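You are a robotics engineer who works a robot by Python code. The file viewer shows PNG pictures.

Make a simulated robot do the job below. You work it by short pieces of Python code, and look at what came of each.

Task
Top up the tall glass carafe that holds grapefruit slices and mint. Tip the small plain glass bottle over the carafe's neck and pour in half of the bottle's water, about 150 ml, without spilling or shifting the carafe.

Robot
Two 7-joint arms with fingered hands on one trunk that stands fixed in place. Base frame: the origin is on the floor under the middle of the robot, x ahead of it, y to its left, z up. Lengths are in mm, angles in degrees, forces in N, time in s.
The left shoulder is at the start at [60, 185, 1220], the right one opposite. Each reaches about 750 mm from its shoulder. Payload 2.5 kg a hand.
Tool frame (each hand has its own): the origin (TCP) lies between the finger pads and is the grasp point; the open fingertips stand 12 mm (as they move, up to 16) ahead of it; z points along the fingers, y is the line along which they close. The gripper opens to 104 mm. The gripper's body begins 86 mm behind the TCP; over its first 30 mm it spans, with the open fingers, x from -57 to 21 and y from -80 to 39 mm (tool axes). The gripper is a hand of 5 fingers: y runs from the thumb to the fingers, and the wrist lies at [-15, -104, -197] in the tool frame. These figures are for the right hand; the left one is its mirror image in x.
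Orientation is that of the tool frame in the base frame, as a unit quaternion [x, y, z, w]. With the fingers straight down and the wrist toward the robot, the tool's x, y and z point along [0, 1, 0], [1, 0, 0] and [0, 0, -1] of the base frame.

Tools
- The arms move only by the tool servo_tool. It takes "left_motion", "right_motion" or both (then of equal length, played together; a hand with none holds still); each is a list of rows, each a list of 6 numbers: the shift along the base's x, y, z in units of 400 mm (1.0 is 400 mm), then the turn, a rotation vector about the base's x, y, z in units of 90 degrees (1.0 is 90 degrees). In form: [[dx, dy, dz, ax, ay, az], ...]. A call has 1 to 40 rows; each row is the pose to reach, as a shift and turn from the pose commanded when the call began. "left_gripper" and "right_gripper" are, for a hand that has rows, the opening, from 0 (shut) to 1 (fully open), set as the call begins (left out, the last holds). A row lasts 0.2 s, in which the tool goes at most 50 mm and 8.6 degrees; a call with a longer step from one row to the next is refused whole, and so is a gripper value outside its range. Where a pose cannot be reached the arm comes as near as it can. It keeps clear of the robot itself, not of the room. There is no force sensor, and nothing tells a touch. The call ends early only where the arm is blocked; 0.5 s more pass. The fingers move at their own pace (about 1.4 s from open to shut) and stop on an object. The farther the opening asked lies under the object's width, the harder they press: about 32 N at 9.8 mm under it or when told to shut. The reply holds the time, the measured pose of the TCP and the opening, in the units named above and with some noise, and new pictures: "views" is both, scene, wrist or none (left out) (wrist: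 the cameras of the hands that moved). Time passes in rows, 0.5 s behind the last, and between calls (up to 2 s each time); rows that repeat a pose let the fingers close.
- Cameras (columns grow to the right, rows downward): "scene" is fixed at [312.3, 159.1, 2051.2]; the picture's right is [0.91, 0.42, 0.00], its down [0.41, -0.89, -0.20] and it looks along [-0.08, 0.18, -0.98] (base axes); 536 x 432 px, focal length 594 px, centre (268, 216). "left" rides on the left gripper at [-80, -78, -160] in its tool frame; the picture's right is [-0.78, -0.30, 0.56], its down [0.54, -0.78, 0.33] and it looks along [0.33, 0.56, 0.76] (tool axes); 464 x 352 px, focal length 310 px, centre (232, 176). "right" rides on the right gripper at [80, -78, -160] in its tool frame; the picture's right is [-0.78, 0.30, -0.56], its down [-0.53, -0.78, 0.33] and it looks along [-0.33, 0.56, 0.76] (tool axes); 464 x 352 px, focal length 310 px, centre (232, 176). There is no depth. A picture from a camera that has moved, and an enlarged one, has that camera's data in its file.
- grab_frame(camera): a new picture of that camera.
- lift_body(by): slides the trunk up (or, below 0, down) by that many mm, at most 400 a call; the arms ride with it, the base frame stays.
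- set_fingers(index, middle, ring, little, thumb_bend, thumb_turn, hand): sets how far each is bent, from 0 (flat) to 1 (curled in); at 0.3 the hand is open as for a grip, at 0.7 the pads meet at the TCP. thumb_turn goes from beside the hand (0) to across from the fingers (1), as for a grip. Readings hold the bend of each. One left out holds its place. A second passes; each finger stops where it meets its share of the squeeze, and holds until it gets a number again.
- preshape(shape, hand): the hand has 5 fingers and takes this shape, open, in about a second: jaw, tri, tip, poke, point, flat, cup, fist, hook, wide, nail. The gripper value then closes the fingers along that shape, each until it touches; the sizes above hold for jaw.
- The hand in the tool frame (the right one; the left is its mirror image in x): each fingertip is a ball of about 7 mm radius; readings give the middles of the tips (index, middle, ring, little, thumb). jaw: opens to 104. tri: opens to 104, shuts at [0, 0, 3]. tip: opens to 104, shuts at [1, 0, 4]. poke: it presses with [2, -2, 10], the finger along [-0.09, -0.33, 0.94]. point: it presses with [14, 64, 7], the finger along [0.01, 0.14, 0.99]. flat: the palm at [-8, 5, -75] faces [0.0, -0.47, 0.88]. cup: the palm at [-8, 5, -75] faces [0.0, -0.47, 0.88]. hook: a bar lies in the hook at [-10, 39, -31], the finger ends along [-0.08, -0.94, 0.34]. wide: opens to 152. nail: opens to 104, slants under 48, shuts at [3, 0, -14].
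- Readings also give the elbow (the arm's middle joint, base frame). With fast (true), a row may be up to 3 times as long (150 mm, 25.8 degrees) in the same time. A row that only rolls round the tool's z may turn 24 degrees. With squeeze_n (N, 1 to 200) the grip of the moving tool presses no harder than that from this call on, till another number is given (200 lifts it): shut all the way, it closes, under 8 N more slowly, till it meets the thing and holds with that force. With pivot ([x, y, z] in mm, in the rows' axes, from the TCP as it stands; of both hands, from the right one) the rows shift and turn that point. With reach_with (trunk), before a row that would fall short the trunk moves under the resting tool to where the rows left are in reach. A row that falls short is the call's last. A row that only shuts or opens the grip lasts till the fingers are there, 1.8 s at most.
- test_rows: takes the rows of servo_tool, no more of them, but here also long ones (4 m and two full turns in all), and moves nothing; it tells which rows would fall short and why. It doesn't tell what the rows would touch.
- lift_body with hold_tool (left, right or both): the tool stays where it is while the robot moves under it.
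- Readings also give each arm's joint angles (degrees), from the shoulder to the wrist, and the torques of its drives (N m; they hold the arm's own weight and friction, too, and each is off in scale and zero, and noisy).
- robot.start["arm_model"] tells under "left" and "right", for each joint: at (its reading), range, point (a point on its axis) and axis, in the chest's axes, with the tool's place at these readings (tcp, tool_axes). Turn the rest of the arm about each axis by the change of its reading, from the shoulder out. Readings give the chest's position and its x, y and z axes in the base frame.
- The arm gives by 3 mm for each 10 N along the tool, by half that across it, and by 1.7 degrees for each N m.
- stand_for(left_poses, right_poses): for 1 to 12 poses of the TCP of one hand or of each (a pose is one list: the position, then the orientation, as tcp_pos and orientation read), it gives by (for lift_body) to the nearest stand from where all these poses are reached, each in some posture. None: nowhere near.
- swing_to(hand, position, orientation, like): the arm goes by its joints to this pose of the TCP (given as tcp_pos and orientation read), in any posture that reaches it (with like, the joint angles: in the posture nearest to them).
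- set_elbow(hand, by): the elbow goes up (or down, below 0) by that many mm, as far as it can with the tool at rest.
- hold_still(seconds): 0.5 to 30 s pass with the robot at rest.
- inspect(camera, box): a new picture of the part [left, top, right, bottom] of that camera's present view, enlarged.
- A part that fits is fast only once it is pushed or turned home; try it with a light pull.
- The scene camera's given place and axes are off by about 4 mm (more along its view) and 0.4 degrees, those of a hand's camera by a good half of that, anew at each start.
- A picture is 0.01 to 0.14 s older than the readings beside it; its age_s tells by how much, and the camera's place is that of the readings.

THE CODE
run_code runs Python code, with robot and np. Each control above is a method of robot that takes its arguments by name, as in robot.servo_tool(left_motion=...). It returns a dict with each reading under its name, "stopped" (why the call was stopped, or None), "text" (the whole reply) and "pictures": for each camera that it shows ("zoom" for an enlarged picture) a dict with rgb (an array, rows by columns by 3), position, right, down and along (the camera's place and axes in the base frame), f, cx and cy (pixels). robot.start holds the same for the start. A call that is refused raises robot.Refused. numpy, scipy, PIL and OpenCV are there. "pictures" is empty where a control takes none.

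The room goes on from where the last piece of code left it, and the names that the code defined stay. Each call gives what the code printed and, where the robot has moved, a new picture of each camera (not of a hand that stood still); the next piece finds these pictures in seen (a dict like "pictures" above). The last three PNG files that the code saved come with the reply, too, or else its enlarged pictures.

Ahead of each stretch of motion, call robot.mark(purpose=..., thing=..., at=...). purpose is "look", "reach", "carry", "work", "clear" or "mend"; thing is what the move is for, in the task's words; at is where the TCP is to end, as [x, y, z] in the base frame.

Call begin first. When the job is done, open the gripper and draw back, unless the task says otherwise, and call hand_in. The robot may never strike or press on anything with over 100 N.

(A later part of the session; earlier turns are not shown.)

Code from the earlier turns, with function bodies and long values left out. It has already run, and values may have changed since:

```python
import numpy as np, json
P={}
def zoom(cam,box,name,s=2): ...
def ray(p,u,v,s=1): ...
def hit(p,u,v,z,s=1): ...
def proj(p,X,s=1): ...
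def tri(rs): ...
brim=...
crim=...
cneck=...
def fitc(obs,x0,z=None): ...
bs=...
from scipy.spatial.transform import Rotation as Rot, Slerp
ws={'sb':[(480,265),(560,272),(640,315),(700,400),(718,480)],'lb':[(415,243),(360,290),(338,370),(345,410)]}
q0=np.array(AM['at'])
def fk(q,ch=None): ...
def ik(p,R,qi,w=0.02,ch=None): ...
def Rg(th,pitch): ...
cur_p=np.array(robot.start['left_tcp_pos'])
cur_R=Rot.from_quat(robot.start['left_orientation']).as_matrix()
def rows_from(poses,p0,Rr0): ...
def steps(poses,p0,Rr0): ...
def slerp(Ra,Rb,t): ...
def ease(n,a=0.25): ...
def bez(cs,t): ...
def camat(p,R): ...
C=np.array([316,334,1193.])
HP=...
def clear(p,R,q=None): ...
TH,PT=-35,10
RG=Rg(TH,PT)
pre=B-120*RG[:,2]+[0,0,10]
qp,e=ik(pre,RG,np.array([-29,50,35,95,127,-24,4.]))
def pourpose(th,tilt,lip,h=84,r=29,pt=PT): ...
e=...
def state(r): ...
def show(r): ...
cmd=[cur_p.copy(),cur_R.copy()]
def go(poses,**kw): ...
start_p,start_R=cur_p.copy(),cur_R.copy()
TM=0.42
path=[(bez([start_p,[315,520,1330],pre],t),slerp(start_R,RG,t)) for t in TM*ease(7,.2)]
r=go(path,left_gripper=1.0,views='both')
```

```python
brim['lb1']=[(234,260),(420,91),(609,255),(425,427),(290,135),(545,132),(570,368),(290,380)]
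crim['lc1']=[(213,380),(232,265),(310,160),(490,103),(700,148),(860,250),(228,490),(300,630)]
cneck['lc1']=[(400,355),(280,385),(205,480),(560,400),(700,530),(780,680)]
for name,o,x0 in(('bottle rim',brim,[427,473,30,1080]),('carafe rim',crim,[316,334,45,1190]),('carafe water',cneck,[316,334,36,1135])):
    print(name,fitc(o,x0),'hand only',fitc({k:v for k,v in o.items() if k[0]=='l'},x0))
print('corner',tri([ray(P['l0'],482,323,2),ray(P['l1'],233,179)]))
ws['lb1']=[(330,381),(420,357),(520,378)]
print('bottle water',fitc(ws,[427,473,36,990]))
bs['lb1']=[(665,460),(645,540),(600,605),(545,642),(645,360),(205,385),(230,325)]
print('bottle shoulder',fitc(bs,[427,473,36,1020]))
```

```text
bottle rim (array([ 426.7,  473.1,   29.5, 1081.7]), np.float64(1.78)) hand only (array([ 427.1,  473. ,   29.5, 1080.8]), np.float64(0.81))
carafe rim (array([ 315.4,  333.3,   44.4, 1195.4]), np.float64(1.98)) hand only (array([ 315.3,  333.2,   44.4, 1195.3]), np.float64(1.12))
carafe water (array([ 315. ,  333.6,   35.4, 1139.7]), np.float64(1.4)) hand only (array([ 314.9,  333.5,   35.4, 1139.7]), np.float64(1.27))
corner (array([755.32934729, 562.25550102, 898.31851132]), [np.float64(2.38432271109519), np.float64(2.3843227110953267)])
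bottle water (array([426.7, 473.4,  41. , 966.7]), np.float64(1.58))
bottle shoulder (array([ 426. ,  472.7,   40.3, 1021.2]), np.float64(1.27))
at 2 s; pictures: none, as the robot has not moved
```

```python
C=np.array([315.3,333.3,1195.])
TH,PT=-35,8
RG=Rg(TH,PT);BA=np.array([427,473,986.]);G=BA+5*Rg(TH,0)[:,2]
pre=G-110*Rg(TH,0)[:,2]+[0,0,12]
qn=np.array(r['left_joint angles']);ch=np.array(r['chest position'])
q=qn.copy()
path2=[(bez([cmd[0],[322,530,1200],pre],t),slerp(cmd[1],RG,t)) for t in ease(11,.2)]
for p,R in path2:
    q,e=ik(p,R,q);J=fk(q)[2];print(p.round(),q.round(),round(e),'elb',J[3].round())
for like in([-40,41,57,82,134,-44,0],[-15,30,70,82,95,-60,15],[-25,33,65,82,105,-52,12]):
    qp,e=ik(pre,RG,np.array(like,float));print('goal',qp.round(),e)
    for t in np.linspace(0,1,9):
        q=qn+(qp-qn)*t;p,R,J=fk(q)
        X=p+HP@R.T;db=np.hypot(np.maximum(np.linalg.norm(X[:,:2]-BA[:2],axis=1)-40,0),np.maximum(X[:,2]-1081,0)).min()
        print('  ',p.round(),q.round(),[float(a) for a in clear(p,R)],round(db),'elb',J[3].round())
```

```text
[ 316.  482. 1303.] [  48.   78.   35.   80.   80. -115.   22.] 0 elb [ 105.  452. 1202.]
[ 317.  489. 1285.] [  38.   73.   48.   82.   78. -115.   23.] 0 elb [ 110.  448. 1178.]
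[ 319.  499. 1257.] [  31.   66.   59.   85.   74. -115.   23.] 0 elb [ 118.  439. 1145.]
[ 321.  507. 1227.] [  28.   59.   67.   88.   69. -115.   22.] 0 elb [ 127.  425. 1113.]
[ 324.  515. 1194.] [  26.   51.   73.   90.   66. -113.   21.] 0 elb [ 132.  408. 1083.]
[ 327.  521. 1159.] [  23.   44.   78.   91.   64. -111.   19.] 0 elb [ 136.  387. 1057.]
[ 330.  526. 1122.] [  22.   37.   82.   90.   63. -107.   16.] 0 elb [ 138.  365. 1033.]
[ 333.  530. 1082.] [  21.   31.   86.   88.   63. -103.   12.] 0 elb [ 140.  343. 1015.]
[ 337.  532. 1039.] [ 20.  26.  90.  84.  63. -99.   8.] 0 elb [ 141.  322. 1001.]
[ 340.  533. 1009.] [ 20.  23.  92.  80.  63. -96.   4.] 0 elb [141. 310. 994.]
[341. 533. 998.] [ 20.  22.  93.  78.  63. -95.   3.] 0 elb [141. 307. 992.]
goal [-33.  38.  52.  78. 134. -45.  -5.] 0.002377044451555785
   [ 312.  474. 1313.] [  49.   81.   32.   80.   84. -114.   23.] [121.0, 1292.0] 221 elb [  97.  453. 1211.]
   [ 357.  453. 1284.] [  39.   75.   34.   80.   90. -105.   20.] [80.0, 1262.0] 183 elb [ 109.  449. 1185.]
   [ 389.  434. 1251.] [ 28.  70.  37.  80.  96. -97.  16.] [43.0, 1228.0] 147 elb [ 113.  443. 1156.]
   [ 411.  422. 1216.] [ 18.  65.  39.  79. 103. -88.  13.] [22.0, 1190.0] 110 elb [ 107.  435. 1126.]
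   [ 423.  421. 1179.] [  8.  59.  42.  79. 109. -79.   9.] [24.0, 1148.0] 74 elb [  92.  424. 1097.]
   [ 425.  433. 1139.] [ -3.  54.  44.  79. 115. -71.   6.] [30.0, 1098.0] 37 elb [  68.  412. 1072.]
   [ 414.  457. 1095.] [-13.  49.  47.  78. 122. -62.   2.] [38.0, 1045.0] 23 elb [  37.  398. 1054.]
   [ 387.  491. 1047.] [-23.  43.  49.  78. 128. -54.  -1.] [54.0, 996.0] 24 elb [  -0.  382. 1044.]
   [341. 533. 998.] [-33.  38.  52.  78. 134. -45.  -5.] [84.0, 941.0] 77 elb [ -41.  364. 1044.]
goal [-12.  27.  68.  78. 100. -65.   8.] 0.0026091790297841037
   [ 312.  474. 1313.] [  49.   81.   32.   80.   84. -114.   23.] [121.0, 1292.0] 221 elb [  97.  453. 1211.]
   [ 351.  463. 1289.] [  41.   74.   36.   80.   86. -108.   21.] [88.0, 1268.0] 188 elb [ 114.  448. 1183.]
   [ 381.  455. 1261.] [  34.   67.   41.   80.   88. -102.   19.] [60.0, 1237.0] 156 elb [ 124.  439. 1152.]
   [ 402.  452. 1228.] [ 26.  61.  45.  79.  90. -96.  17.] [42.0, 1200.0] 121 elb [ 126.  427. 1119.]
   [ 414.  456. 1191.] [ 19.  54.  50.  79.  92. -89.  15.] [45.0, 1159.0] 83 elb [ 120.  413. 1085.]
   [ 416.  468. 1149.] [ 11.  47.  54.  79.  94. -83.  13.] [51.0, 1111.0] 46 elb [ 105.  395. 1054.]
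   [ 407.  485. 1102.] [  4.  41.  59.  78.  96. -77.  11.] [58.0, 1057.0] 38 elb [  83.  374. 1027.]
   [ 382.  508. 1051.] [ -4.  34.  63.  78.  98. -71.  10.] [68.0, 1000.0] 41 elb [  54.  351. 1006.]
   [341. 533. 998.] [-12.  27.  68.  78. 100. -65.   8.] [84.0, 941.0] 77 elb [ 21. 325. 992.]
goal [-19.  30.  62.  78. 110. -58.   5.] 0.0029924078649854738
   [ 312.  474. 1313.] [  49.   81.   32.   80.   84. -114.   23.] [121.0, 1292.0] 221 elb [  97.  453. 1211.]
   [ 353.  460. 1287.] [  40.   74.   36.   80.   87. -107.   21.] [85.0, 1266.0] 186 elb [ 113.  448. 1184.]
   [ 385.  449. 1257.] [  32.   68.   39.   80.   90. -100.   19.] [54.0, 1233.0] 152 elb [ 121.  440. 1153.]
   [ 407.  443. 1222.] [ 23.  62.  43.  79.  94. -93.  16.] [35.0, 1195.0] 115 elb [ 120.  430. 1120.]
   [ 420.  445. 1185.] [ 15.  56.  47.  79.  97. -86.  14.] [39.0, 1152.0] 76 elb [ 110.  416. 1087.]
   [ 421.  456. 1143.] [  6.  49.  51.  79. 100. -79.  12.] [45.0, 1105.0] 40 elb [  91.  400. 1058.]
   [ 411.  476. 1097.] [ -2.  43.  55.  78. 104. -72.  10.] [52.0, 1052.0] 33 elb [  65.  381. 1033.]
   [ 385.  502. 1048.] [-11.  37.  58.  78. 107. -65.   8.] [63.0, 997.0] 36 elb [  33.  360. 1015.]
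   [341. 533. 998.] [-19.  30.  62.  78. 110. -58.   5.] [84.0, 941.0] 77 elb [  -4.  337. 1005.]
at 2 s; pictures: none, as the robot has not moved
```

```python
def armclear(J):
    X=np.r_[np.linspace(J[1],J[3],12),np.linspace(J[3],J[5],12)]
    return np.hypot(np.maximum(np.linalg.norm(X[:,:2]-C[:2],axis=1)-54,0),np.maximum(X[:,2]-C[2],0)).min()-50
for th in(-35,-45,-55):
    Rg_=Rg(th,8);a=Rg(th,0)[:,2];d=-Rg_[:,1];G_=BA+5*a;pre_=G_-110*a+[0,0,12]
    seq=[(bez([cmd[0],(cmd[0]+pre_)/2+[0,25,40],pre_],t),slerp(cmd[1],Rg_,t)) for t in ease(11,.2)]
    seq+=[(pre_+(G_-pre_)*t,Rg_) for t in (.25,.5,.75,1)]
    seq+=[(G_+[0,0,z],Rg_) for z in(40,80,120)]
    seq+=[pourpose(th,t,C+[0,0,25]-d*(20+max(0,60-t)),h=95,pt=8) for t in(0,10,20,30,40,50,60,70,80)]
    q=qn.copy();print('th',th)
    for i,(p,R) in enumerate(seq):
        q,e=ik(p,R,q);J=fk(q)[2]
        if i in(3,7,10,14,17,18,21,24,26):print('  ',p.round(),q.round(),round(e),'elb',J[3].round(),'arm',round(armclear(J)),[float(a) for a in clear(p,R)])
```

```text
th -35
   [ 324.  508. 1224.] [  29.   58.   66.   88.   69. -115.   22.] 0 elb [ 129.  424. 1112.] arm 100 [83.0, 1193.0]
   [ 335.  530. 1080.] [  21.   31.   86.   87.   62. -103.   12.] 0 elb [ 141.  342. 1014.] arm 71 [85.0, 1030.0]
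   [341. 533. 998.] [ 20.  22.  93.  78.  63. -95.   3.] 0 elb [141. 307. 992.] arm 72 [84.0, 941.0]
   [431. 470. 986.] [ 28.   8.  84.  86.  56. -85.   2.] 0 elb [186. 243. 987.] arm 17 [59.0, 929.0]
   [ 431.  470. 1106.] [ 35.  13.  77. 102.  49. -94.  23.] 0 elb [ 213.  266. 1011.] arm -1 [59.0, 1049.0]
   [ 378.  423. 1125.] [  32.    8.   81.  121.   54. -105.   32.] 0 elb [203. 242. 997.] arm 26 [0.0, 1068.0]
   [ 386.  434. 1152.] [ 34.   8.  84. 114.  68. -95.   2.] 0 elb [ 211.  240. 1002.] arm 16 [10.0, 1075.0]
   [ 382.  429. 1198.] [ 39.  11.  84. 107.  82. -95. -24.] 0 elb [ 226.  257. 1018.] arm -2 [30.0, 1107.0]
   [ 383.  430. 1232.] [ 43.  17.  81.  98.  90. -98. -40.] 0 elb [ 236.  282. 1039.] arm -19 [54.0, 1132.0]
th -45
   [ 328.  512. 1224.] [  31.   60.   63.   82.   70. -115.   19.] 0 elb [ 128.  429. 1123.] arm 102 [90.0, 1192.0]
   [ 345.  541. 1080.] [  22.   40.   82.   72.   65. -104.    6.] 0 elb [ 135.  372. 1039.] arm 80 [102.0, 1029.0]
   [353. 547. 998.] [ 19.  35.  89.  56.  65. -97.  -4.] 0 elb [ 130.  358. 1023.] arm 83 [104.0, 941.0]
   [431. 469. 986.] [ 26.  17.  81.  74.  60. -91.   0.] 0 elb [175. 283. 995.] arm 26 [55.0, 929.0]
   [ 431.  469. 1106.] [ 33.  21.  74.  91.  57. -98.  22.] 0 elb [ 199.  300. 1018.] arm 9 [55.0, 1049.0]
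   [ 392.  410. 1125.] [  30.   12.   77.  113.   60. -106.   32.] 0 elb [196. 262. 999.] arm 21 [0.0, 1068.0]
   [ 402.  420. 1152.] [ 34.  12.  79. 105.  72. -98.   2.] 0 elb [ 209.  258. 1006.] arm 7 [10.0, 1075.0]
   [ 398.  416. 1198.] [ 40.  14.  80.  98.  85. -99. -23.] 0 elb [ 228.  271. 1025.] arm -13 [30.0, 1107.0]
   [ 399.  417. 1232.] [  46.   19.   77.   89.   92. -102.  -40.] 0 elb [ 241.  293. 1050.] arm -29 [54.0, 1132.0]
th -55
   [ 332.  516. 1224.] [  33.   63.   59.   75.   71. -114.   15.] 0 elb [ 128.  433. 1135.] arm 103 [96.0, 1190.0]
   [ 356.  550. 1080.] [  24.   49.   76.   53.   67. -105.   -1.] 0 elb [ 131.  403. 1075.] arm 93 [117.0, 1028.0]
   [367. 559. 998.] [ 25.  60.  77.   9.  67. -93. -24.] 3 elb [ 115.  428. 1113.] arm 112 [124.0, 941.0]
   [430. 469. 986.] [ 37.  53.  72.   2.  62. -86. -31.] 40 elb [ 154.  412. 1107.] arm 75 [55.0, 929.0]
   [ 430.  469. 1106.] [ 59.  62.  62.   2.  51. -91. -17.] 74 elb [ 162.  431. 1169.] arm 75 [55.0, 1049.0]
   [ 405.  396. 1125.] [ 61.  60.  62.   2.  50. -96. -17.] 138 elb [ 170.  427. 1169.] arm 67 [0.0, 1068.0]
   [ 416.  404. 1152.] [ 57.  57.  74.   2.  59. -98. -45.] 118 elb [ 174.  422. 1154.] arm 62 [10.0, 1075.0]
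   [ 411.  400. 1198.] [  62.   56.   80.    2.   62. -106.  -68.] 101 elb [ 183.  419. 1159.] arm 54 [30.0, 1107.0]
   [ 412.  401. 1232.] [  69.   55.   80.    2.   62. -112.  -80.] 80 elb [ 191.  418. 1174.] arm 46 [54.0, 1132.0]
at 2 s; pictures: none, as the robot has not moved
```

```python
def bclear(p,R):
    X=p+HP@R.T;return np.hypot(np.maximum(np.linalg.norm(X[:,:2]-BA[:2],axis=1)-40,0),np.maximum(X[:,2]-1081,0)).min()
for th in(-35,-40):
  for so,up in((110,12),(140,25),(150,50)):
    Rg_=Rg(th,8);a=Rg(th,0)[:,2];d=-Rg_[:,1];G_=BA+5*a;pre_=G_-so*a+[0,0,up]
    for like in([-40,41,57,82,134,-44,0],[-25,33,65,82,105,-52,12],[-12,30,70,82,95,-60,15]):
        qp,e=ik(pre_,Rg_,np.array(like,float));m=[]
        for t in np.linspace(0,1,21):
            p,R,J=fk(qn+(qp-qn)*t);m.append([clear(p,R)[0],bclear(p,R)])
        seq=[(pre_+(G_-pre_)*t,Rg_) for t in (.25,.5,.75,1)]+[(G_+[0,0,z],Rg_) for z in(40,80,120)]
        seq+=[pourpose(th,t,C+[0,0,25]-d*(20+max(0,60-t)*1.5),h=95,pt=8) for t in(0,10,20,30,40,50,60,70,80)]
        q=qp.copy();ac=[];q6=[]
        for p,R in seq:
            q,e=ik(p,R,q);J=fk(q)[2];ac.append(armclear(J));q6.append(q[5])
        print(th,so,up,qp.round(),'swing clear',np.min(m,0).round(),'later arm',round(min(ac)),'q6',round(min(q6)),round(max(q6)),'end elb',J[3].round())
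```

```text
-35 110 12 [-33.  38.  52.  78. 134. -45.  -5.] swing clear [22. 14.] later arm 92 q6 -57 -10 end elb [  71.  344. 1001.]
-35 110 12 [-19.  30.  62.  78. 110. -58.   5.] swing clear [35. 24.] later arm 74 q6 -66 -41 end elb [115. 323. 993.]
-35 110 12 [-11.  27.  68.  78.  99. -66.   8.] swing clear [41. 31.] later arm 58 q6 -72 -53 end elb [138. 313. 994.]
-35 140 25 [-37.  39.  56.  75. 136. -50.  -5.] swing clear [23. 13.] later arm 92 q6 -57 -10 end elb [  70.  344. 1001.]
-35 140 25 [-22.  33.  66.  75. 112. -62.   5.] swing clear [37. 29.] later arm 74 q6 -66 -41 end elb [115. 322. 993.]
-35 140 25 [-13.  30.  73.  75. 101. -69.   8.] swing clear [44. 39.] later arm 58 q6 -72 -53 end elb [139. 313. 994.]
-35 150 50 [-40.  40.  60.  77. 137. -50.  -1.] swing clear [21. 12.] later arm 92 q6 -57 -10 end elb [  70.  344. 1001.]
-35 150 50 [-24.  34.  69.  77. 113. -62.   9.] swing clear [36. 30.] later arm 74 q6 -66 -41 end elb [115. 323. 993.]
-35 150 50 [-15.  32.  75.  77. 102. -70.  12.] swing clear [44. 43.] later arm 59 q6 -72 -53 end elb [138. 313. 994.]
-40 110 12 [-29.  43.  50.  68. 136. -54.  -8.] swing clear [29. 18.] later arm 89 q6 -61 -20 end elb [  85.  350. 1007.]
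-40 110 12 [-15.  36.  61.  68. 112. -65.   1.] swing clear [43. 29.] later arm 65 q6 -70 -46 end elb [ 126.  329. 1000.]
-40 110 12 [ -8.  33.  67.  68. 101. -71.   3.] swing clear [50. 37.] later arm 49 q6 -75 -58 end elb [ 148.  319. 1002.]
-40 140 25 [-32.  45.  54.  64. 138. -58.  -8.] swing clear [32. 21.] later arm 90 q6 -61 -20 end elb [  84.  350. 1007.]
-40 140 25 [-18.  39.  65.  64. 114. -69.   1.] swing clear [47. 37.] later arm 65 q6 -70 -47 end elb [ 126.  329. 1000.]
-40 140 25 [-10.  37.  71.  64. 103. -75.   3.] swing clear [56. 47.] later arm 49 q6 -75 -59 end elb [ 149.  319. 1002.]
-40 150 50 [-36.  47.  58.  66. 138. -59.  -4.] swing clear [31. 19.] later arm 90 q6 -61 -20 end elb [  84.  351. 1007.]
-40 150 50 [-20.  41.  67.  66. 115. -69.   4.] swing clear [47. 40.] later arm 66 q6 -70 -46 end elb [ 125.  330. 1000.]
-40 150 50 [-12.  39.  73.  66. 104. -76.   7.] swing clear [56. 53.] later arm 50 q6 -75 -58 end elb [ 148.  319. 1002.]
at 2 s; pictures: none, as the robot has not moved
```

```python
def family(p,R):
    out=[];q,e=ik(p,R,np.array([-12,30,70,82,95,-60,15.]))
    for k in range(8):
        out.append(q.copy());qq=q.copy();qq[0]-=9;qq[4]+=8;q,e=ik(p,R,qq)
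    return out
th=-38;Rg_=Rg(th,8);a=Rg(th,0)[:,2];d=-Rg_[:,1];G_=BA+5*a
for mid,pm in(([325,560,1130],20),([315,565,1080],12),([300,565,1050],8)):
    mid=np.array(mid,float);Rm=Rg(th,pm)
    for qp in family(mid,Rm)[:6]:
        m=[]
        for t in np.linspace(0,1,21):
            p,R,J=fk(qn+(qp-qn)*t);m.append([clear(p,R)[0],bclear(p,R)])
        seq=[(bez([mid,G_-120*a+[0,0,10],G_-100*a,G_],t),slerp(Rm,Rg_,min(1,t*1.6))) for t in np.linspace(.1,1,10)]+[(G_+[0,0,z],Rg_) for z in(40,80,120)]
        seq+=[pourpose(th,t,C+[0,0,25]-d*(20+max(0,60-t)*1.5),h=95,pt=8) for t in(0,10,20,30,40,50,60,70,80)]
        q=qp.copy();ac=[];q6=[]
        for p,R in seq:
            q,e=ik(p,R,q);J=fk(q)[2];ac.append(armclear(J));q6.append(q[5])
        print(mid,qp.round(),'swing clear',np.min(m,0).round(),'later arm',round(min(ac)),'q6',round(min(q6)),round(max(q6)),'end elb',J[3].round())
```

```text
[ 325.  560. 1130.] [-21.  47.  77.  85.  95. -73.  29.] swing clear [53. 80.] later arm 53 q6 -74 -57 end elb [145. 317. 999.]
[ 325.  560. 1130.] [-28.  48.  77.  85. 100. -68.  29.] swing clear [49. 73.] later arm 62 q6 -71 -51 end elb [132. 322. 998.]
[ 325.  560. 1130.] [-35.  50.  77.  85. 106. -63.  27.] swing clear [45. 67.] later arm 70 q6 -68 -44 end elb [120. 327. 997.]
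[ 325.  560. 1130.] [-42.  51.  77.  85. 112. -59.  25.] swing clear [41. 60.] later arm 77 q6 -66 -36 end elb [109. 333. 998.]
[ 325.  560. 1130.] [-49.  52.  77.  85. 118. -55.  23.] swing clear [36. 53.] later arm 83 q6 -63 -27 end elb [  98.  338. 1000.]
[ 325.  560. 1130.] [-56.  53.  78.  85. 125. -51.  20.] swing clear [32. 47.] later arm 89 q6 -61 -19 end elb [  86.  344. 1002.]
[ 315.  565. 1080.] [-17.  40.  75.  77. 100. -73.  18.] swing clear [50. 60.] later arm 54 q6 -74 -56 end elb [144. 317. 999.]
[ 315.  565. 1080.] [-23.  41.  73.  77. 107. -68.  17.] swing clear [45. 52.] later arm 63 q6 -71 -50 end elb [131. 323. 998.]
[ 315.  565. 1080.] [-29.  43.  71.  77. 113. -63.  15.] swing clear [40. 45.] later arm 71 q6 -68 -43 end elb [118. 328. 998.]
[ 315.  565. 1080.] [-34.  44.  69.  77. 120. -59.  13.] swing clear [36. 38.] later arm 78 q6 -65 -34 end elb [106. 334. 998.]
[ 315.  565. 1080.] [-40.  46.  68.  77. 127. -56.  10.] swing clear [31. 31.] later arm 85 q6 -62 -24 end elb [  94.  340. 1000.]
[ 315.  565. 1080.] [-45.  47.  66.  77. 134. -52.   6.] swing clear [27. 26.] later arm 91 q6 -60 -17 end elb [  82.  346. 1003.]
[ 300.  565. 1050.] [-16.  37.  76.  72. 104. -75.  11.] swing clear [50. 49.] later arm 53 q6 -74 -57 end elb [145. 317. 999.]
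[ 300.  565. 1050.] [-21.  38.  73.  72. 110. -71.  10.] swing clear [45. 41.] later arm 62 q6 -71 -50 end elb [131. 322. 998.]
[ 300.  565. 1050.] [-26.  39.  70.  72. 116. -66.   8.] swing clear [40. 33.] later arm 71 q6 -68 -43 end elb [118. 328. 998.]
[ 300.  565. 1050.] [-31.  40.  68.  72. 123. -63.   5.] swing clear [35. 26.] later arm 79 q6 -65 -34 end elb [106. 334. 999.]
[ 300.  565. 1050.] [-36.  42.  65.  72. 130. -59.   3.] swing clear [30. 19.] later arm 86 q6 -62 -24 end elb [  93.  340. 1001.]
[ 300.  565. 1050.] [-40.  44.  63.  72. 137. -56.  -1.] swing clear [26. 13.] later arm 92 q6 -60 -17 end elb [  81.  347. 1004.]
at 2 s; pictures: none, as the robot has not moved
```

```python
TH=-38;RG=Rg(TH,8);A=Rg(TH,0)[:,2];D=-RG[:,1];G=BA+5*A
mid=np.array([312,570,1085.]);Rm=Rg(TH,13)
qm,e=ik(mid,Rm,np.array([-23,42,73,77,107,-68,17.]));print(qm.round(),e)
for t in np.linspace(0,1,11):
    p,R,J=fk(qn+(qm-qn)*t);X=p+HP@R.T
    print(p.round(),np.hypot(np.maximum(np.linalg.norm(X[:,:2]-C[:2],axis=1)-46,0),np.maximum(X[:,2]-C[2],0)).round(),round(bclear(p,R)),round(armclear(J)))
print(proj(camat(mid,Rm),[[427,473,1081],[427,473,967],[427,473,900]]).round())
```

```text
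[-24.  43.  74.  77. 107. -69.  17.] 0.00021204343524480136
[ 312.  474. 1313.] [126. 180. 202. 246. 235. 302. 334. 268.] 221 130
[ 338.  467. 1296.] [104. 172. 191. 221. 213. 283. 310. 251.] 197 123
[ 358.  462. 1278.] [ 84. 166. 185. 200. 192. 263. 287. 236.] 173 119
[ 374.  460. 1257.] [ 68. 164. 183. 182. 172. 243. 267. 225.] 148 118
[ 385.  463. 1235.] [ 57. 165. 186. 172. 156. 225. 251. 220.] 122 120
[ 390.  470. 1211.] [ 58. 170. 193. 170. 146. 211. 242. 221.] 96 126
[ 389.  481. 1186.] [ 65. 179. 201. 175. 144. 203. 241. 229.] 71 136
[ 381.  498. 1160.] [ 76. 191. 210. 182. 152. 204. 250. 241.] 57 148
[ 367.  519. 1133.] [ 90. 205. 221. 194. 169. 214. 265. 255.] 68 162
[ 344.  543. 1108.] [110. 224. 237. 211. 190. 233. 284. 273.] 82 175
[ 312.  570. 1085.] [135. 247. 259. 233. 216. 259. 307. 297.] 114 185
[[349. 254.]
 [266. 302.]
 [229. 323.]]
at 2 s; pictures: none, as the robot has not moved
```

```python
r=robot.swing_to(hand='left',position=mid.tolist(),orientation=Rot.from_matrix(Rm).as_quat().tolist(),like=qm.tolist())
show(r);print(r['text'][:300])
cmd[0],cmd[1]=mid.copy(),Rm.copy()
p,R=state(r);print('err',(p-mid).round(1),Rot.from_matrix(R@Rm.T).as_rotvec(degrees=True).round(2))
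P['l2']=robot.grab_frame(camera='left')['pictures']['left']
zoom('left',[220,200,420,352],'lb2')
```

```text
{'stopped': None, 'time_s': 6.7, 'left_tcp_pos': [311.0, 570.6, 1085.5], 'left_orientation': [0.254, 0.74, -0.203, 0.589], 'left_opening': 103.6, 'left_joint angles': [-48.7, 48.4, 67.9, 77.6, 135.5, -51.9, 5.9], 'left_joint torques': [-0.77, 7.69, 4.27, 2.2, 0.77, 0.23, -0.09], 'left_elbow': [-59.6, 399.6, 1108.2], 'chest position': [1.7, 2.4, 1221.5], 'right_tcp_pos': [323.1, 21.9, 1432.9]}
time_s: 6.7
left_tcp_pos: [311.0, 570.6, 1085.5]
left_orientation: [0.254, 0.74, -0.203, 0.589]
left_opening: 103.6
left_shape: jaw
left_bend: [0.3, 0.3, 0.3, 0.3, 0.3, 0.97]
left_fingertips: [[-5.8, 57.8, 3.1], [11.5, 59.4, 3.7], [28.0, 60.3, 0.2], [42.8, 57.3, -19.8], [0.0, -58.7, 1.5]]
left_joint
err [-1.   0.6  0.5] [-0.09 -0.    0.06]
at 7 s; pictures: scene, left, lb2.png
```

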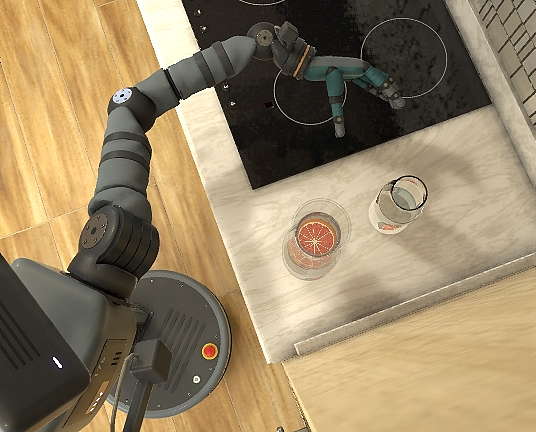

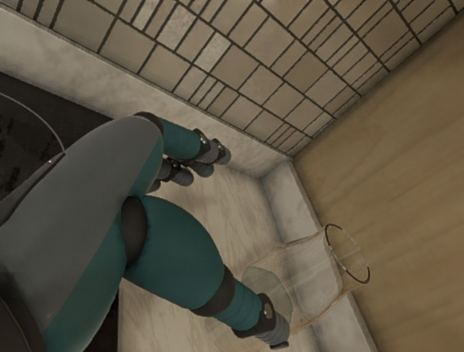

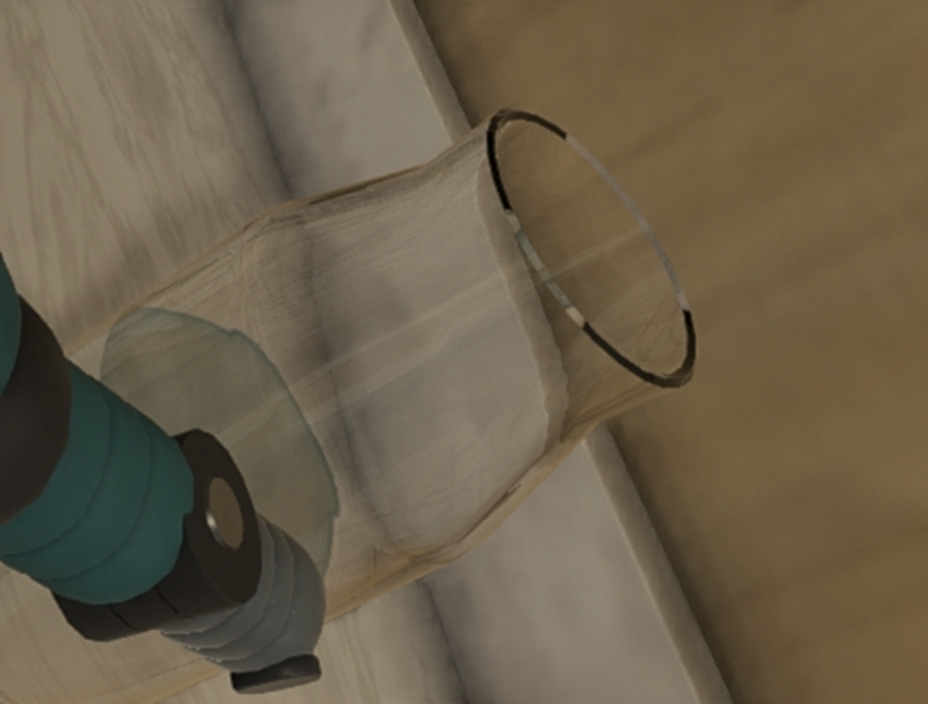

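```python
from PIL import ImageDraw
brim['lb2']=[(510,114),(491,150),(505,205),(580,322),(640,370),(675,381),(691,350),(685,300),(640,218),(568,137)]
print('rim',fitc(brim,[427,473,30,1080]),fitc({k:v for k,v in brim.items() if k[0]=='l'},[427,473,30,1080]))
ws['lb2']=[(102,370),(112,325),(145,307),(230,330),(290,395),(335,490),(330,560)]
print('water',fitc(ws,[427,473,39,967]))
def sil(p,u,v,ax=(427,473),s=2):
    o,d=ray(p,u,v,s);t=((np.array(ax)-o[:2])@d[:2])/(d[:2]@d[:2]);X=o+t*d
    return round(np.linalg.norm(X[:2]-ax),1),round(X[2],1)
print('left',[sil(P['lb2'],*x) for x in[(495,115),(460,140),(425,163),(360,182),(290,201),(255,218),(200,257),(130,305),(70,348)]])
print('right',[sil(P['lb2'],*x) for x in[(685,385),(640,408),(590,432),(550,470),(500,522),(455,560),(400,587),(330,622),(200,685)]])
zoom('scene',[272,190,370,288],'sc2');zoom('scene',[358,162,440,244],'sb2')
import cv2
for a_,b_ in(('sc','sc2'),('sb','sb2')):
    g=lambda n:cv2.cvtColor(P[n]['rgb'],cv2.COLOR_RGB2GRAY).astype(np.float32)[90:,100:430]
    print(a_,cv2.phaseCorrelate(g(a_),g(b_)))
```

```text
rim (array([ 428.4,  475.4,   29.9, 1081. ]), np.float64(4.53)) (array([ 428.5,  475.4,   29.9, 1080.9]), np.float64(4.61))
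water (array([426.9, 475.9,  38.7, 972.4]), np.float64(4.85))
left [(np.float64(33.7), np.float64(1079.9)), (np.float64(33.4), np.float64(1070.2)), (np.float64(33.4), np.float64(1060.4)), (np.float64(37.6), np.float64(1044.9)), (np.float64(42.7), np.float64(1027.7)), (np.float64(44.0), np.float64(1017.4)), (np.float64(43.7), np.float64(998.5)), (np.float64(43.7), np.float64(973.0)), (np.float64(43.3), np.float64(949.3))]
right [(np.float64(28.1), np.float64(1081.3)), (np.float64(28.2), np.float64(1070.8)), (np.float64(28.1), np.float64(1058.8)), (np.float64(31.0), np.float64(1046.9)), (np.float64(35.6), np.float64(1031.1)), (np.float64(38.4), np.float64(1017.3)), (np.float64(38.6), np.float64(1001.7)), (np.float64(39.0), np.float64(980.6)), (np.float64(39.4), np.float64(937.7))]
sc ((-0.0018162101133327724, 0.004077572843698363), 0.9973213631650548)
sb ((-0.0003372572224122905, 0.021120912789086788), 0.971293378950637)
at 7 s; pictures: sc2.png, sb2.png
```

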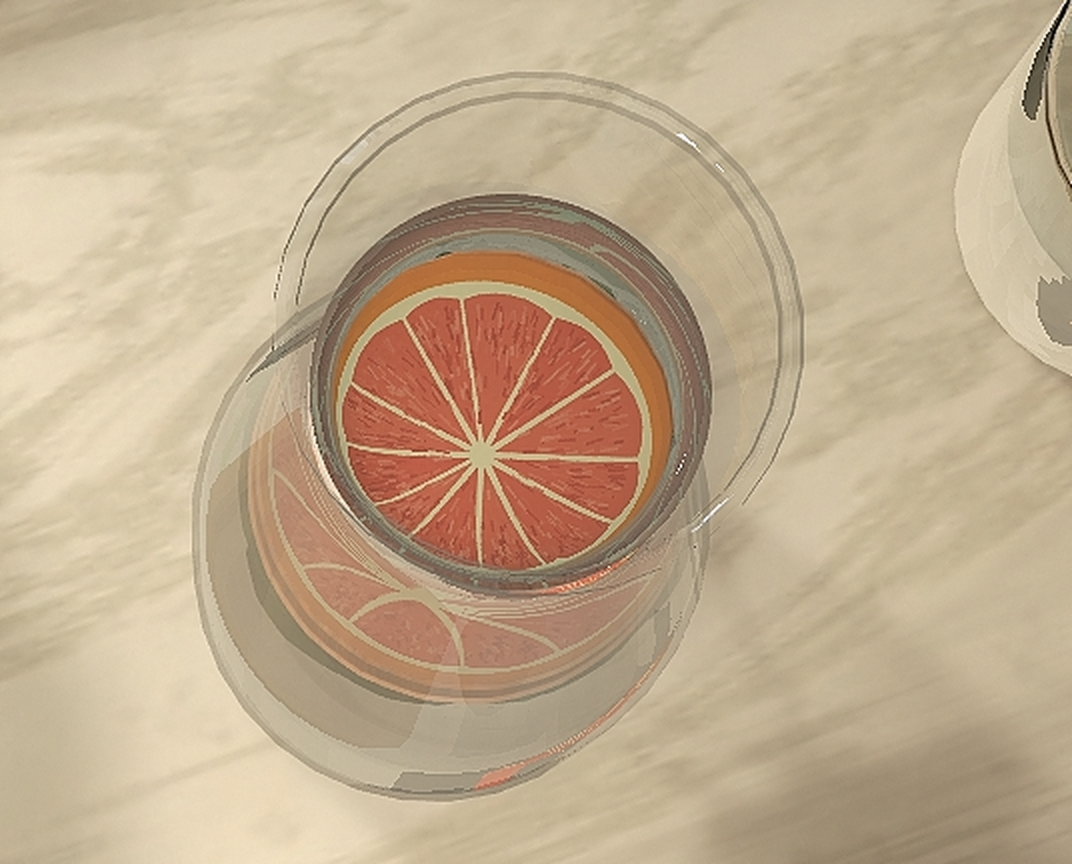

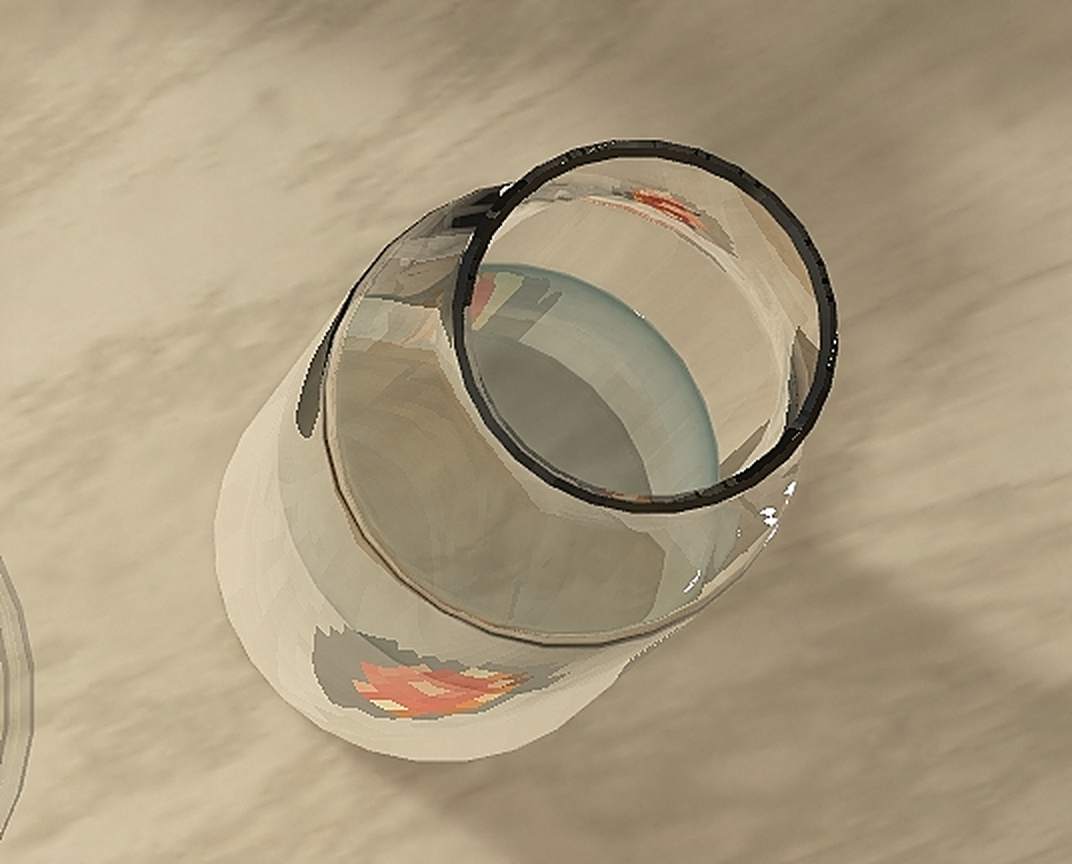

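```python
def mk(rb=38.8,rn=28.4,z0=906,z1=1021,z2=1058,z3=1081):
    zs=np.arange(z0+.25,z3,.5);return zs,np.interp(zs,[z0,z1,z2,z3],[rb,rb,rn,rn]),z3,rn
def vol(tilt,head=0,m=None):
    zs,rs,z3,rn=m or mk();t=np.radians(tilt)
    # height of point (s along pour dir, z) = z cos t - s sin t
    H=z3*np.cos(t)-rn*np.sin(t)+head
    s0=np.clip((zs*np.cos(t)-H)/np.sin(t)/rs,-1,1)
    return (rs**2*(np.arccos(s0)-s0*np.sqrt(1-s0**2))).sum()*.5/1000
for t in range(60,92,2):print(t,[round(vol(t,h)) for h in(0,1,2,4)],round(vol(t,0,mk(rb=39.5,z0=904))),round(vol(t,0,mk(rb=38,z0=908))))
print(robot.test_rows(left_motion=rows_from([(G-110*A+[0,0,10],RG),(G,RG),(G+[0,0,150],RG)]+[pourpose(TH,t,C+[0,0,25]-D*(20+max(0,60-t)*1.5),h=95,pt=8) for t in(30,60,85)],*cmd))['text'])
```

```text
60 [560, 568, 575, 589] 589 531
62 [541, 549, 557, 572] 569 512
64 [519, 528, 536, 553] 546 491
66 [493, 503, 512, 530] 519 466
68 [463, 473, 484, 504] 488 437
70 [427, 439, 450, 472] 451 403
72 [388, 400, 411, 435] 410 365
74 [347, 359, 371, 394] 367 326
76 [305, 317, 329, 353] 324 286
78 [264, 276, 287, 311] 281 247
80 [223, 235, 246, 270] 238 208
82 [184, 195, 206, 229] 197 170
84 [146, 157, 167, 189] 158 134
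86 [111, 120, 131, 151] 120 101
88 [78, 87, 96, 116] 86 70
90 [49, 57, 65, 83] 55 42
every row is in reach
left fingertips at the last pose, as now bent (base frame): [[390.0, 423.0, 1299.0], [400.0, 437.0, 1298.0], [405.0, 454.0, 1298.0], [395.0, 476.0, 1294.0], [386.0, 421.0, 1182.0]]
at 7 s; pictures: scene
```

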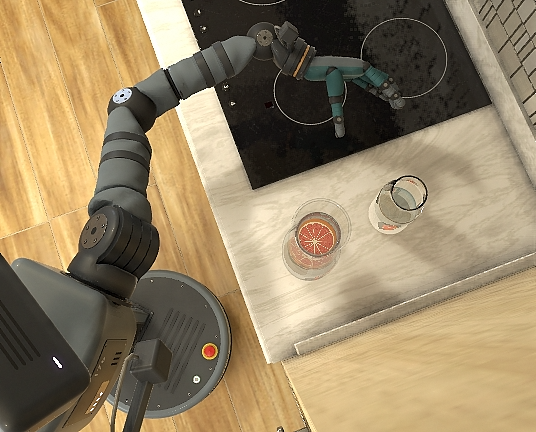

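```python
BA=np.array([428,474.3,986.]);G=BA+2*A
m0,R_m=cmd[0].copy(),cmd[1].copy()
cs=[m0,G-125*A+[0,0,25],G-90*A,G]
tt=np.linspace(0,1,400);pp=np.array([bez(cs,t) for t in tt]);L=np.r_[0,np.cumsum(np.linalg.norm(np.diff(pp,axis=0),axis=1))]
path=[(bez(cs,np.interp(s*L[-1],L,tt)),slerp(R_m,RG,min(1,s*1.7))) for s in ease(11,.3)]
for p,R in path: print(p.round(),(R.T@(BA-p)).round(),clear(p,R))
robot.mark(purpose='reach',thing='small plain glass bottle',at=G.round().tolist())
r=go(path,views='both')
P['l3']=r['pictures']['left']
zoom('scene',[310,90,460,250],'s3');zoom('left',[200,120,464,352],'lb3')
```

```text
[ 314.  568. 1079.] [ 58.  -4. 165.] (np.float64(124.0), np.float64(1023.0))
[ 317.  565. 1069.] [ 50.  -3. 158.] (np.float64(120.0), np.float64(1012.0))
[ 323.  560. 1052.] [ 37.  -2. 146.] (np.float64(114.0), np.float64(995.0))
[ 333.  550. 1030.] [ 22.  -1. 128.] (np.float64(103.0), np.float64(973.0))
[ 346.  539. 1013.] [  9.  -1. 107.] (np.float64(91.0), np.float64(955.0))
[ 363.  526. 1000.] [ 2. -0. 84.] (np.float64(78.0), np.float64(942.0))
[381. 511. 992.] [-2. -0. 60.] (np.float64(67.0), np.float64(934.0))
[401. 496. 988.] [-3. -0. 35.] (np.float64(60.0), np.float64(930.0))
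[416. 484. 986.] [-2. -0. 16.] (np.float64(58.0), np.float64(929.0))
[425. 477. 986.] [-1. -0.  4.] (np.float64(58.0), np.float64(929.0))
[430. 473. 986.] [ 0. -0. -2.] (np.float64(58.0), np.float64(929.0))
{'stopped': None, 'time_s': 9.2, 'left_tcp_pos': [430.0, 473.0, 986.6], 'left_orientation': [0.244, 0.714, -0.212, 0.621], 'left_opening': 103.6, 'left_joint angles': [-22.4, 39.4, 35.4, 83.5, 127.4, -31.7, -0.5], 'left_joint torques': [2.28, 7.8, 3.46, 4.06, 0.42, 0.11, -0.04], 'left_elbow': [-4.0, 365.7, 1027.7], 'chest position': [2.3, 2.8, 1221.0], 'right_tcp_pos': [323.1, 22.2, 1432.8]}
err [ 0.4 -0.1  0.6] [-0.   -0.03  0.28]
at 9 s; pictures: scene, left, s3.png, lb3.png
```

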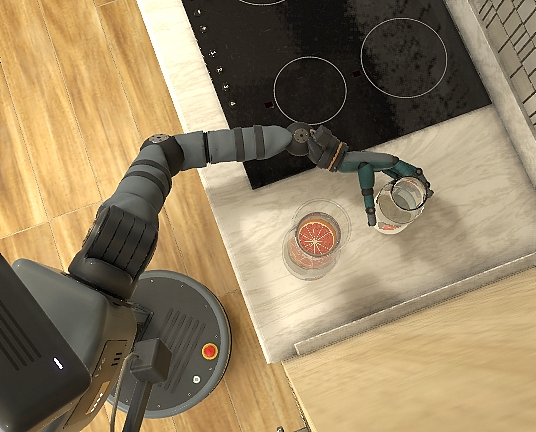

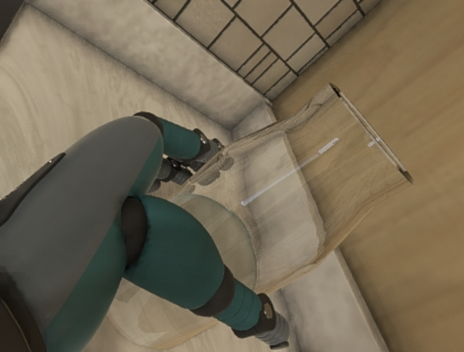

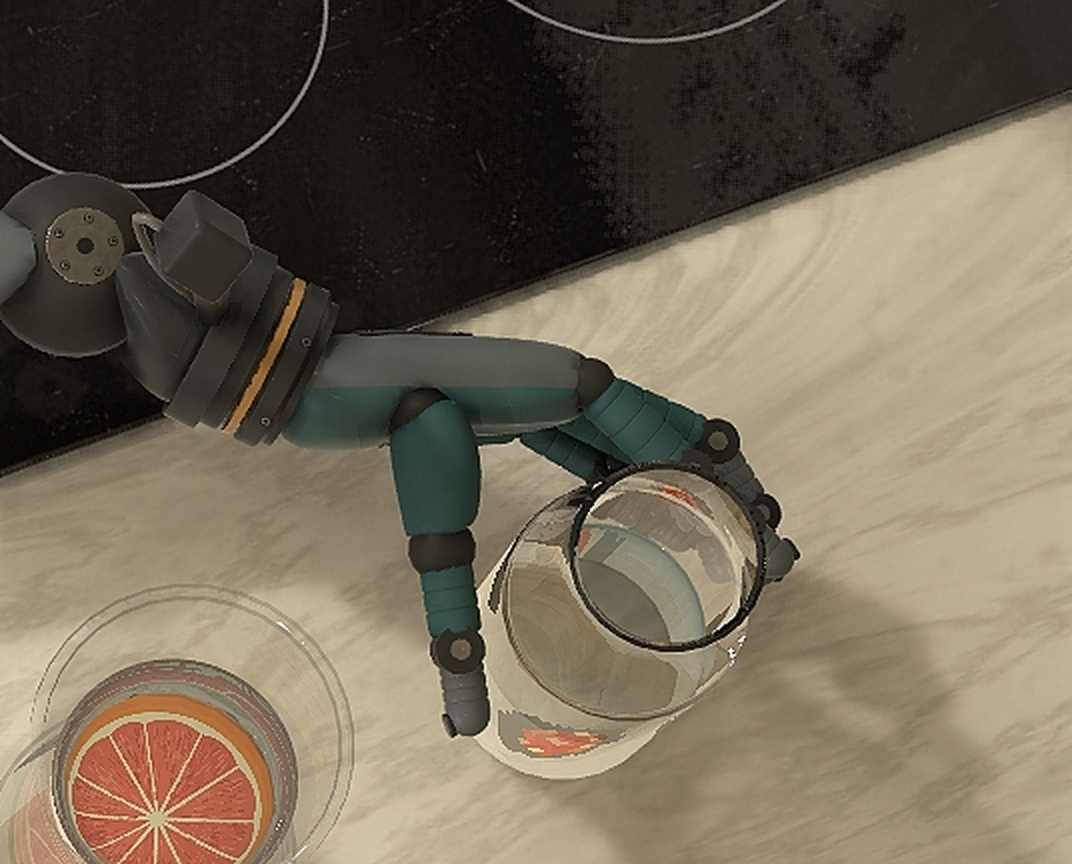

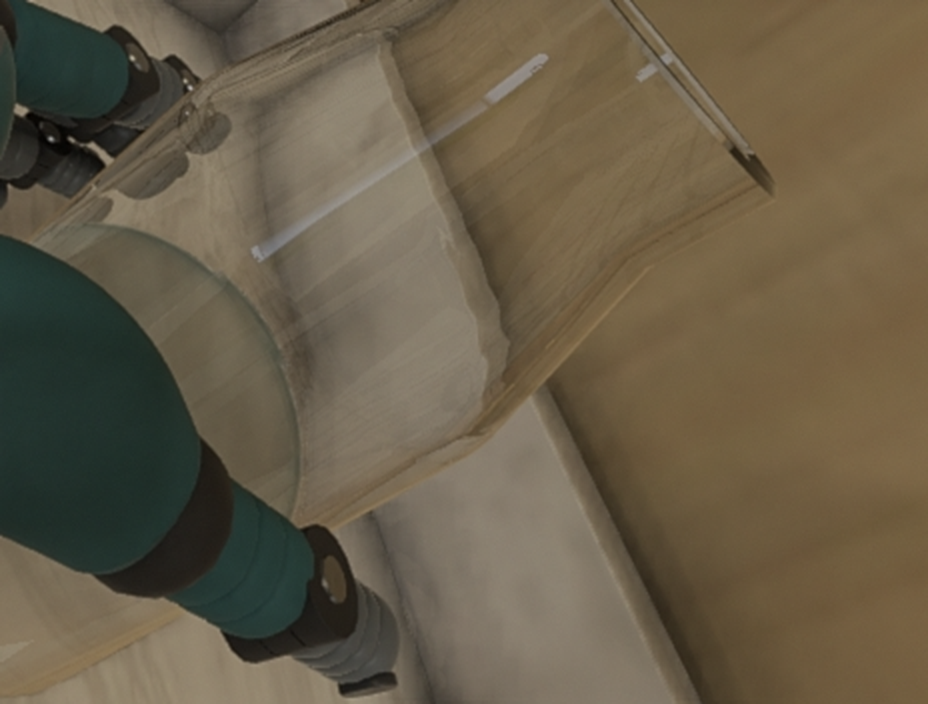

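```python
zoom('left',[180,70,430,310],'ref_up')
Pg,Rgm=state(r)
r=go([(G,RG)],left_gripper=0.0,squeeze_n=32,views='both')
print(r['left_fingertips'],r['left_bend'])
zoom('left',[180,70,430,310],'ref_closed');zoom('scene',[358,162,440,244],'sb4')
```

```text
{'stopped': None, 'time_s': 10.7, 'left_tcp_pos': [429.6, 472.9, 986.6], 'left_orientation': [0.246, 0.714, -0.211, 0.621], 'left_opening': 74.1, 'left_joint angles': [-22.5, 39.3, 35.6, 83.5, 127.3, -31.8, -0.7], 'left_joint torques': [2.71, 7.32, 3.52, 3.68, 0.55, 0.06, 0.05], 'left_elbow': [-4.0, 365.7, 1027.7], 'chest position': [2.2, 2.8, 1220.9], 'right_tcp_pos': [323.1, 22.0, 1432.8]}
err [ 0.  -0.2  0.6] [ 0.22 -0.11  0.19]
[[-6.5, 43.5, 4.0], [11.3, 44.0, 4.6], [27.3, 44.0, -0.1], [42.5, 41.9, -12.3], [-0.5, -45.4, 2.7]] [0.42, 0.42, 0.42, 0.44, 0.42, 0.98]
at 11 s; pictures: scene, left, ref_up.png, ref_closed.png, sb4.png
```

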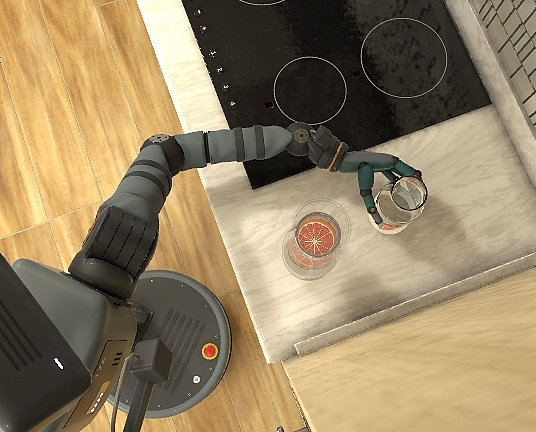

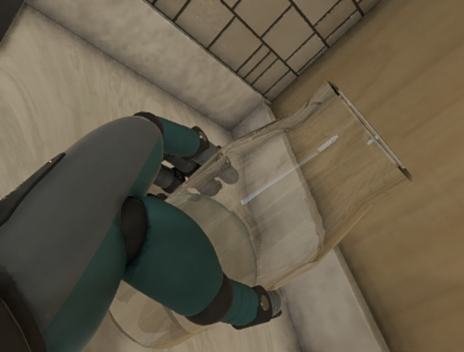

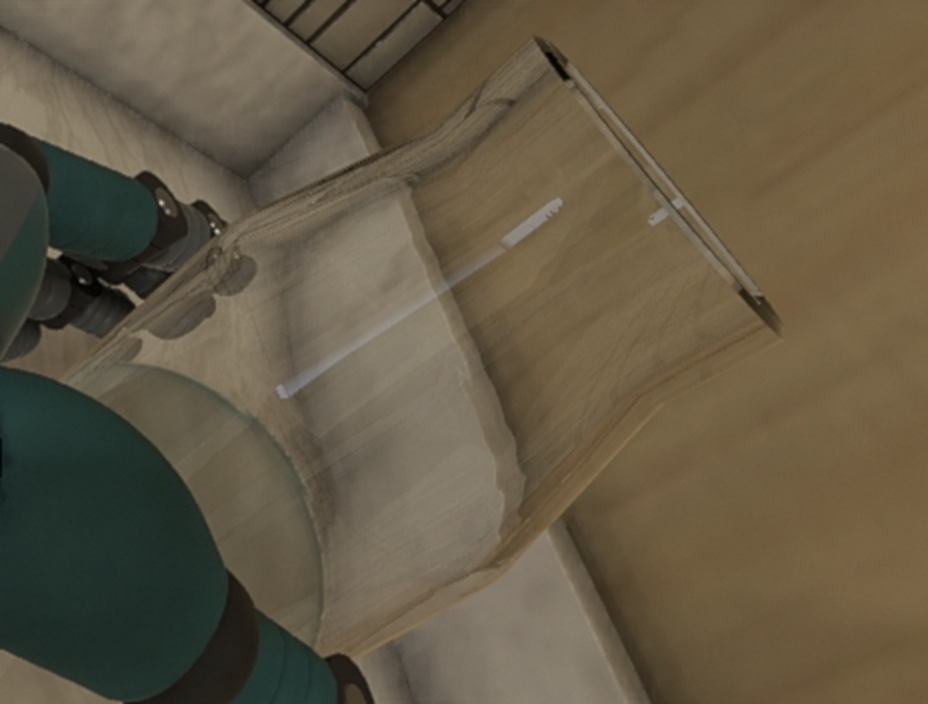

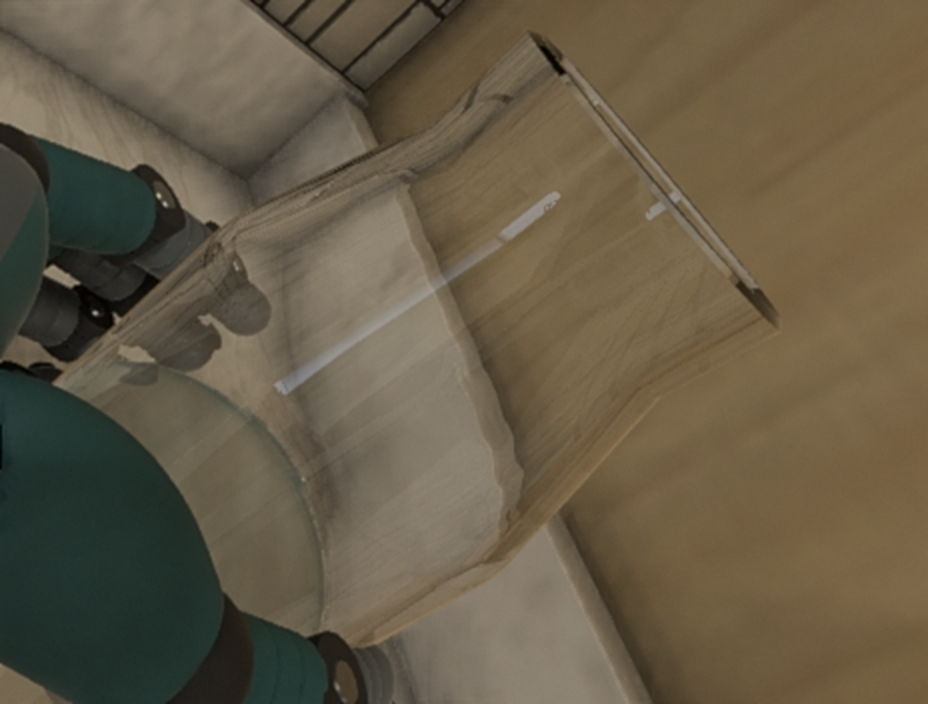

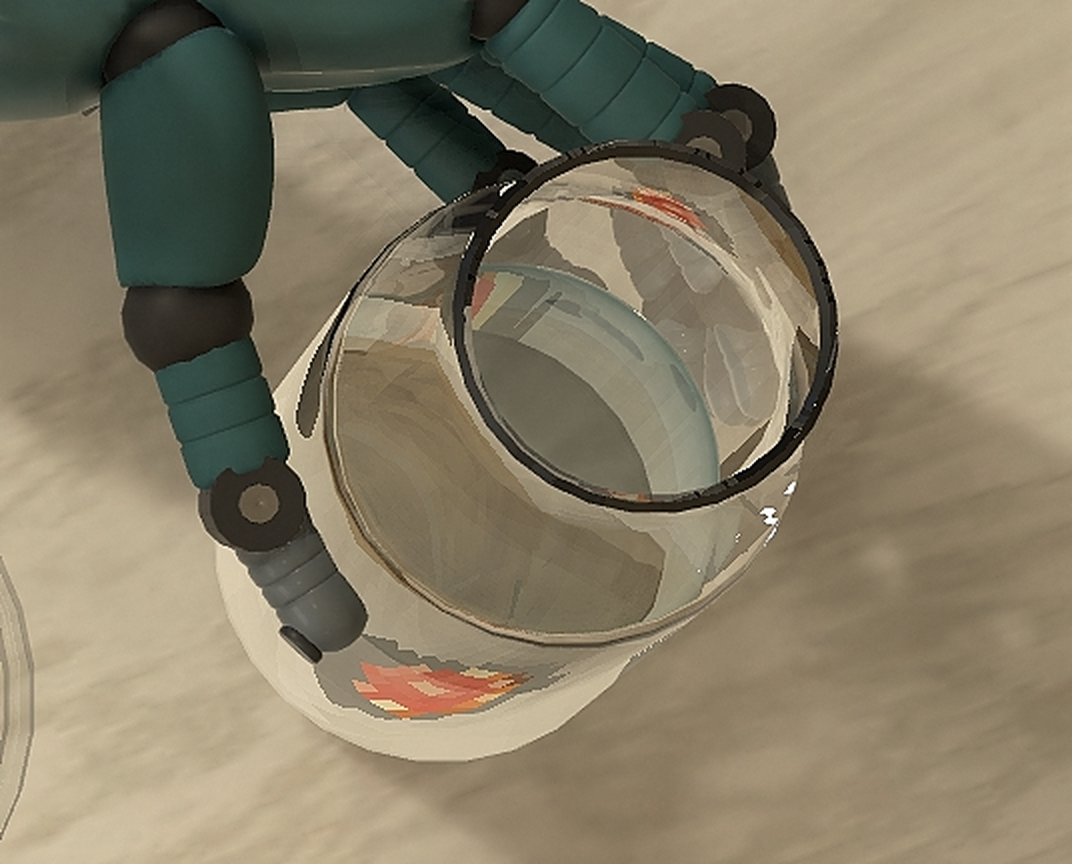

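```python
Pc,Rc=state(r)
p_=P['ref_closed']
Lp=[(530,33),(490,75),(440,122),(380,148),(300,183),(232,217),(170,273),(110,328),(55,380)]
Rp=[(779,329),(720,362),(657,398),(600,462),(545,523),(503,570),(440,606),(385,640)]
for ax in((428,474.3),(427,473),(426,475.9),(428.5,475.4)):
    print(ax);print(' L',[tuple(map(float,sil(p_,*x,ax=ax))) for x in Lp]);print(' R',[tuple(map(float,sil(p_,*x,ax=ax))) for x in Rp])
for n in('ref_up','ref_closed'):
    print(n,[hit(P[n],u,v,971,2).round(1) for u,v in[(130,363),(210,388),(280,445),(315,520),(324,600)]])
print(P['ref_closed']['position'])
zoom('left',[90,170,300,352],'lowb')
```

```text
(428, 474.3)
 L [(32.8, 1081.1), (31.9, 1072.3), (31.4, 1061.1), (34.8, 1050.4), (39.7, 1035.4), (43.5, 1021.3), (43.7, 1003.5), (43.7, 984.5), (43.5, 965.2)]
 R [(28.8, 1081.5), (28.5, 1071.8), (28.2, 1060.6), (32.2, 1047.0), (36.2, 1033.2), (39.5, 1022.3), (39.6, 1007.9), (40.1, 994.3)]
(427, 473)
 L [(34.1, 1081.2), (33.2, 1072.4), (32.7, 1061.3), (36.1, 1050.7), (40.9, 1035.8), (44.7, 1021.8), (44.8, 1004.1), (44.9, 985.3), (44.7, 966.0)]
 R [(27.3, 1081.5), (26.9, 1071.8), (26.6, 1060.7), (30.6, 1047.1), (34.6, 1033.4), (37.9, 1022.4), (38.0, 1008.1), (38.5, 994.5)]
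(426, 475.9)
 L [(31.1, 1081.2), (30.2, 1072.5), (29.7, 1061.4), (33.1, 1050.9), (37.9, 1036.0), (41.7, 1022.1), (41.9, 1004.5), (41.9, 985.7), (41.7, 966.6)]
 R [(29.7, 1081.6), (29.3, 1072.0), (29.0, 1061.0), (33.0, 1047.6), (37.0, 1034.1), (40.2, 1023.3), (40.3, 1009.2), (40.7, 995.7)]
(428.5, 475.4)
 L [(31.7, 1081.1), (30.8, 1072.2), (30.3, 1061.0), (33.8, 1050.3), (38.6, 1035.2), (42.5, 1021.0), (42.6, 1003.2), (42.7, 984.1), (42.4, 964.7)]
 R [(30.0, 1081.5), (29.7, 1071.7), (29.4, 1060.6), (33.4, 1046.9), (37.4, 1033.2), (40.7, 1022.2), (40.8, 1007.9), (41.3, 994.3)]
ref_up [array([441.1, 510.7, 971. ]), array([461.4, 494. , 971. ]), array([470.1, 470.9, 971. ]), array([459.7, 452.3, 971. ]), array([440.3, 440.7, 971. ])]
ref_closed [array([440.9, 510.6, 971. ]), array([461.2, 493.9, 971. ]), array([469.8, 470.8, 971. ]), array([459.3, 452.2, 971. ]), array([439.7, 440.7, 971. ])]
[ 265.4  500.5 1088. ]
at 11 s; pictures: lowb.png
```

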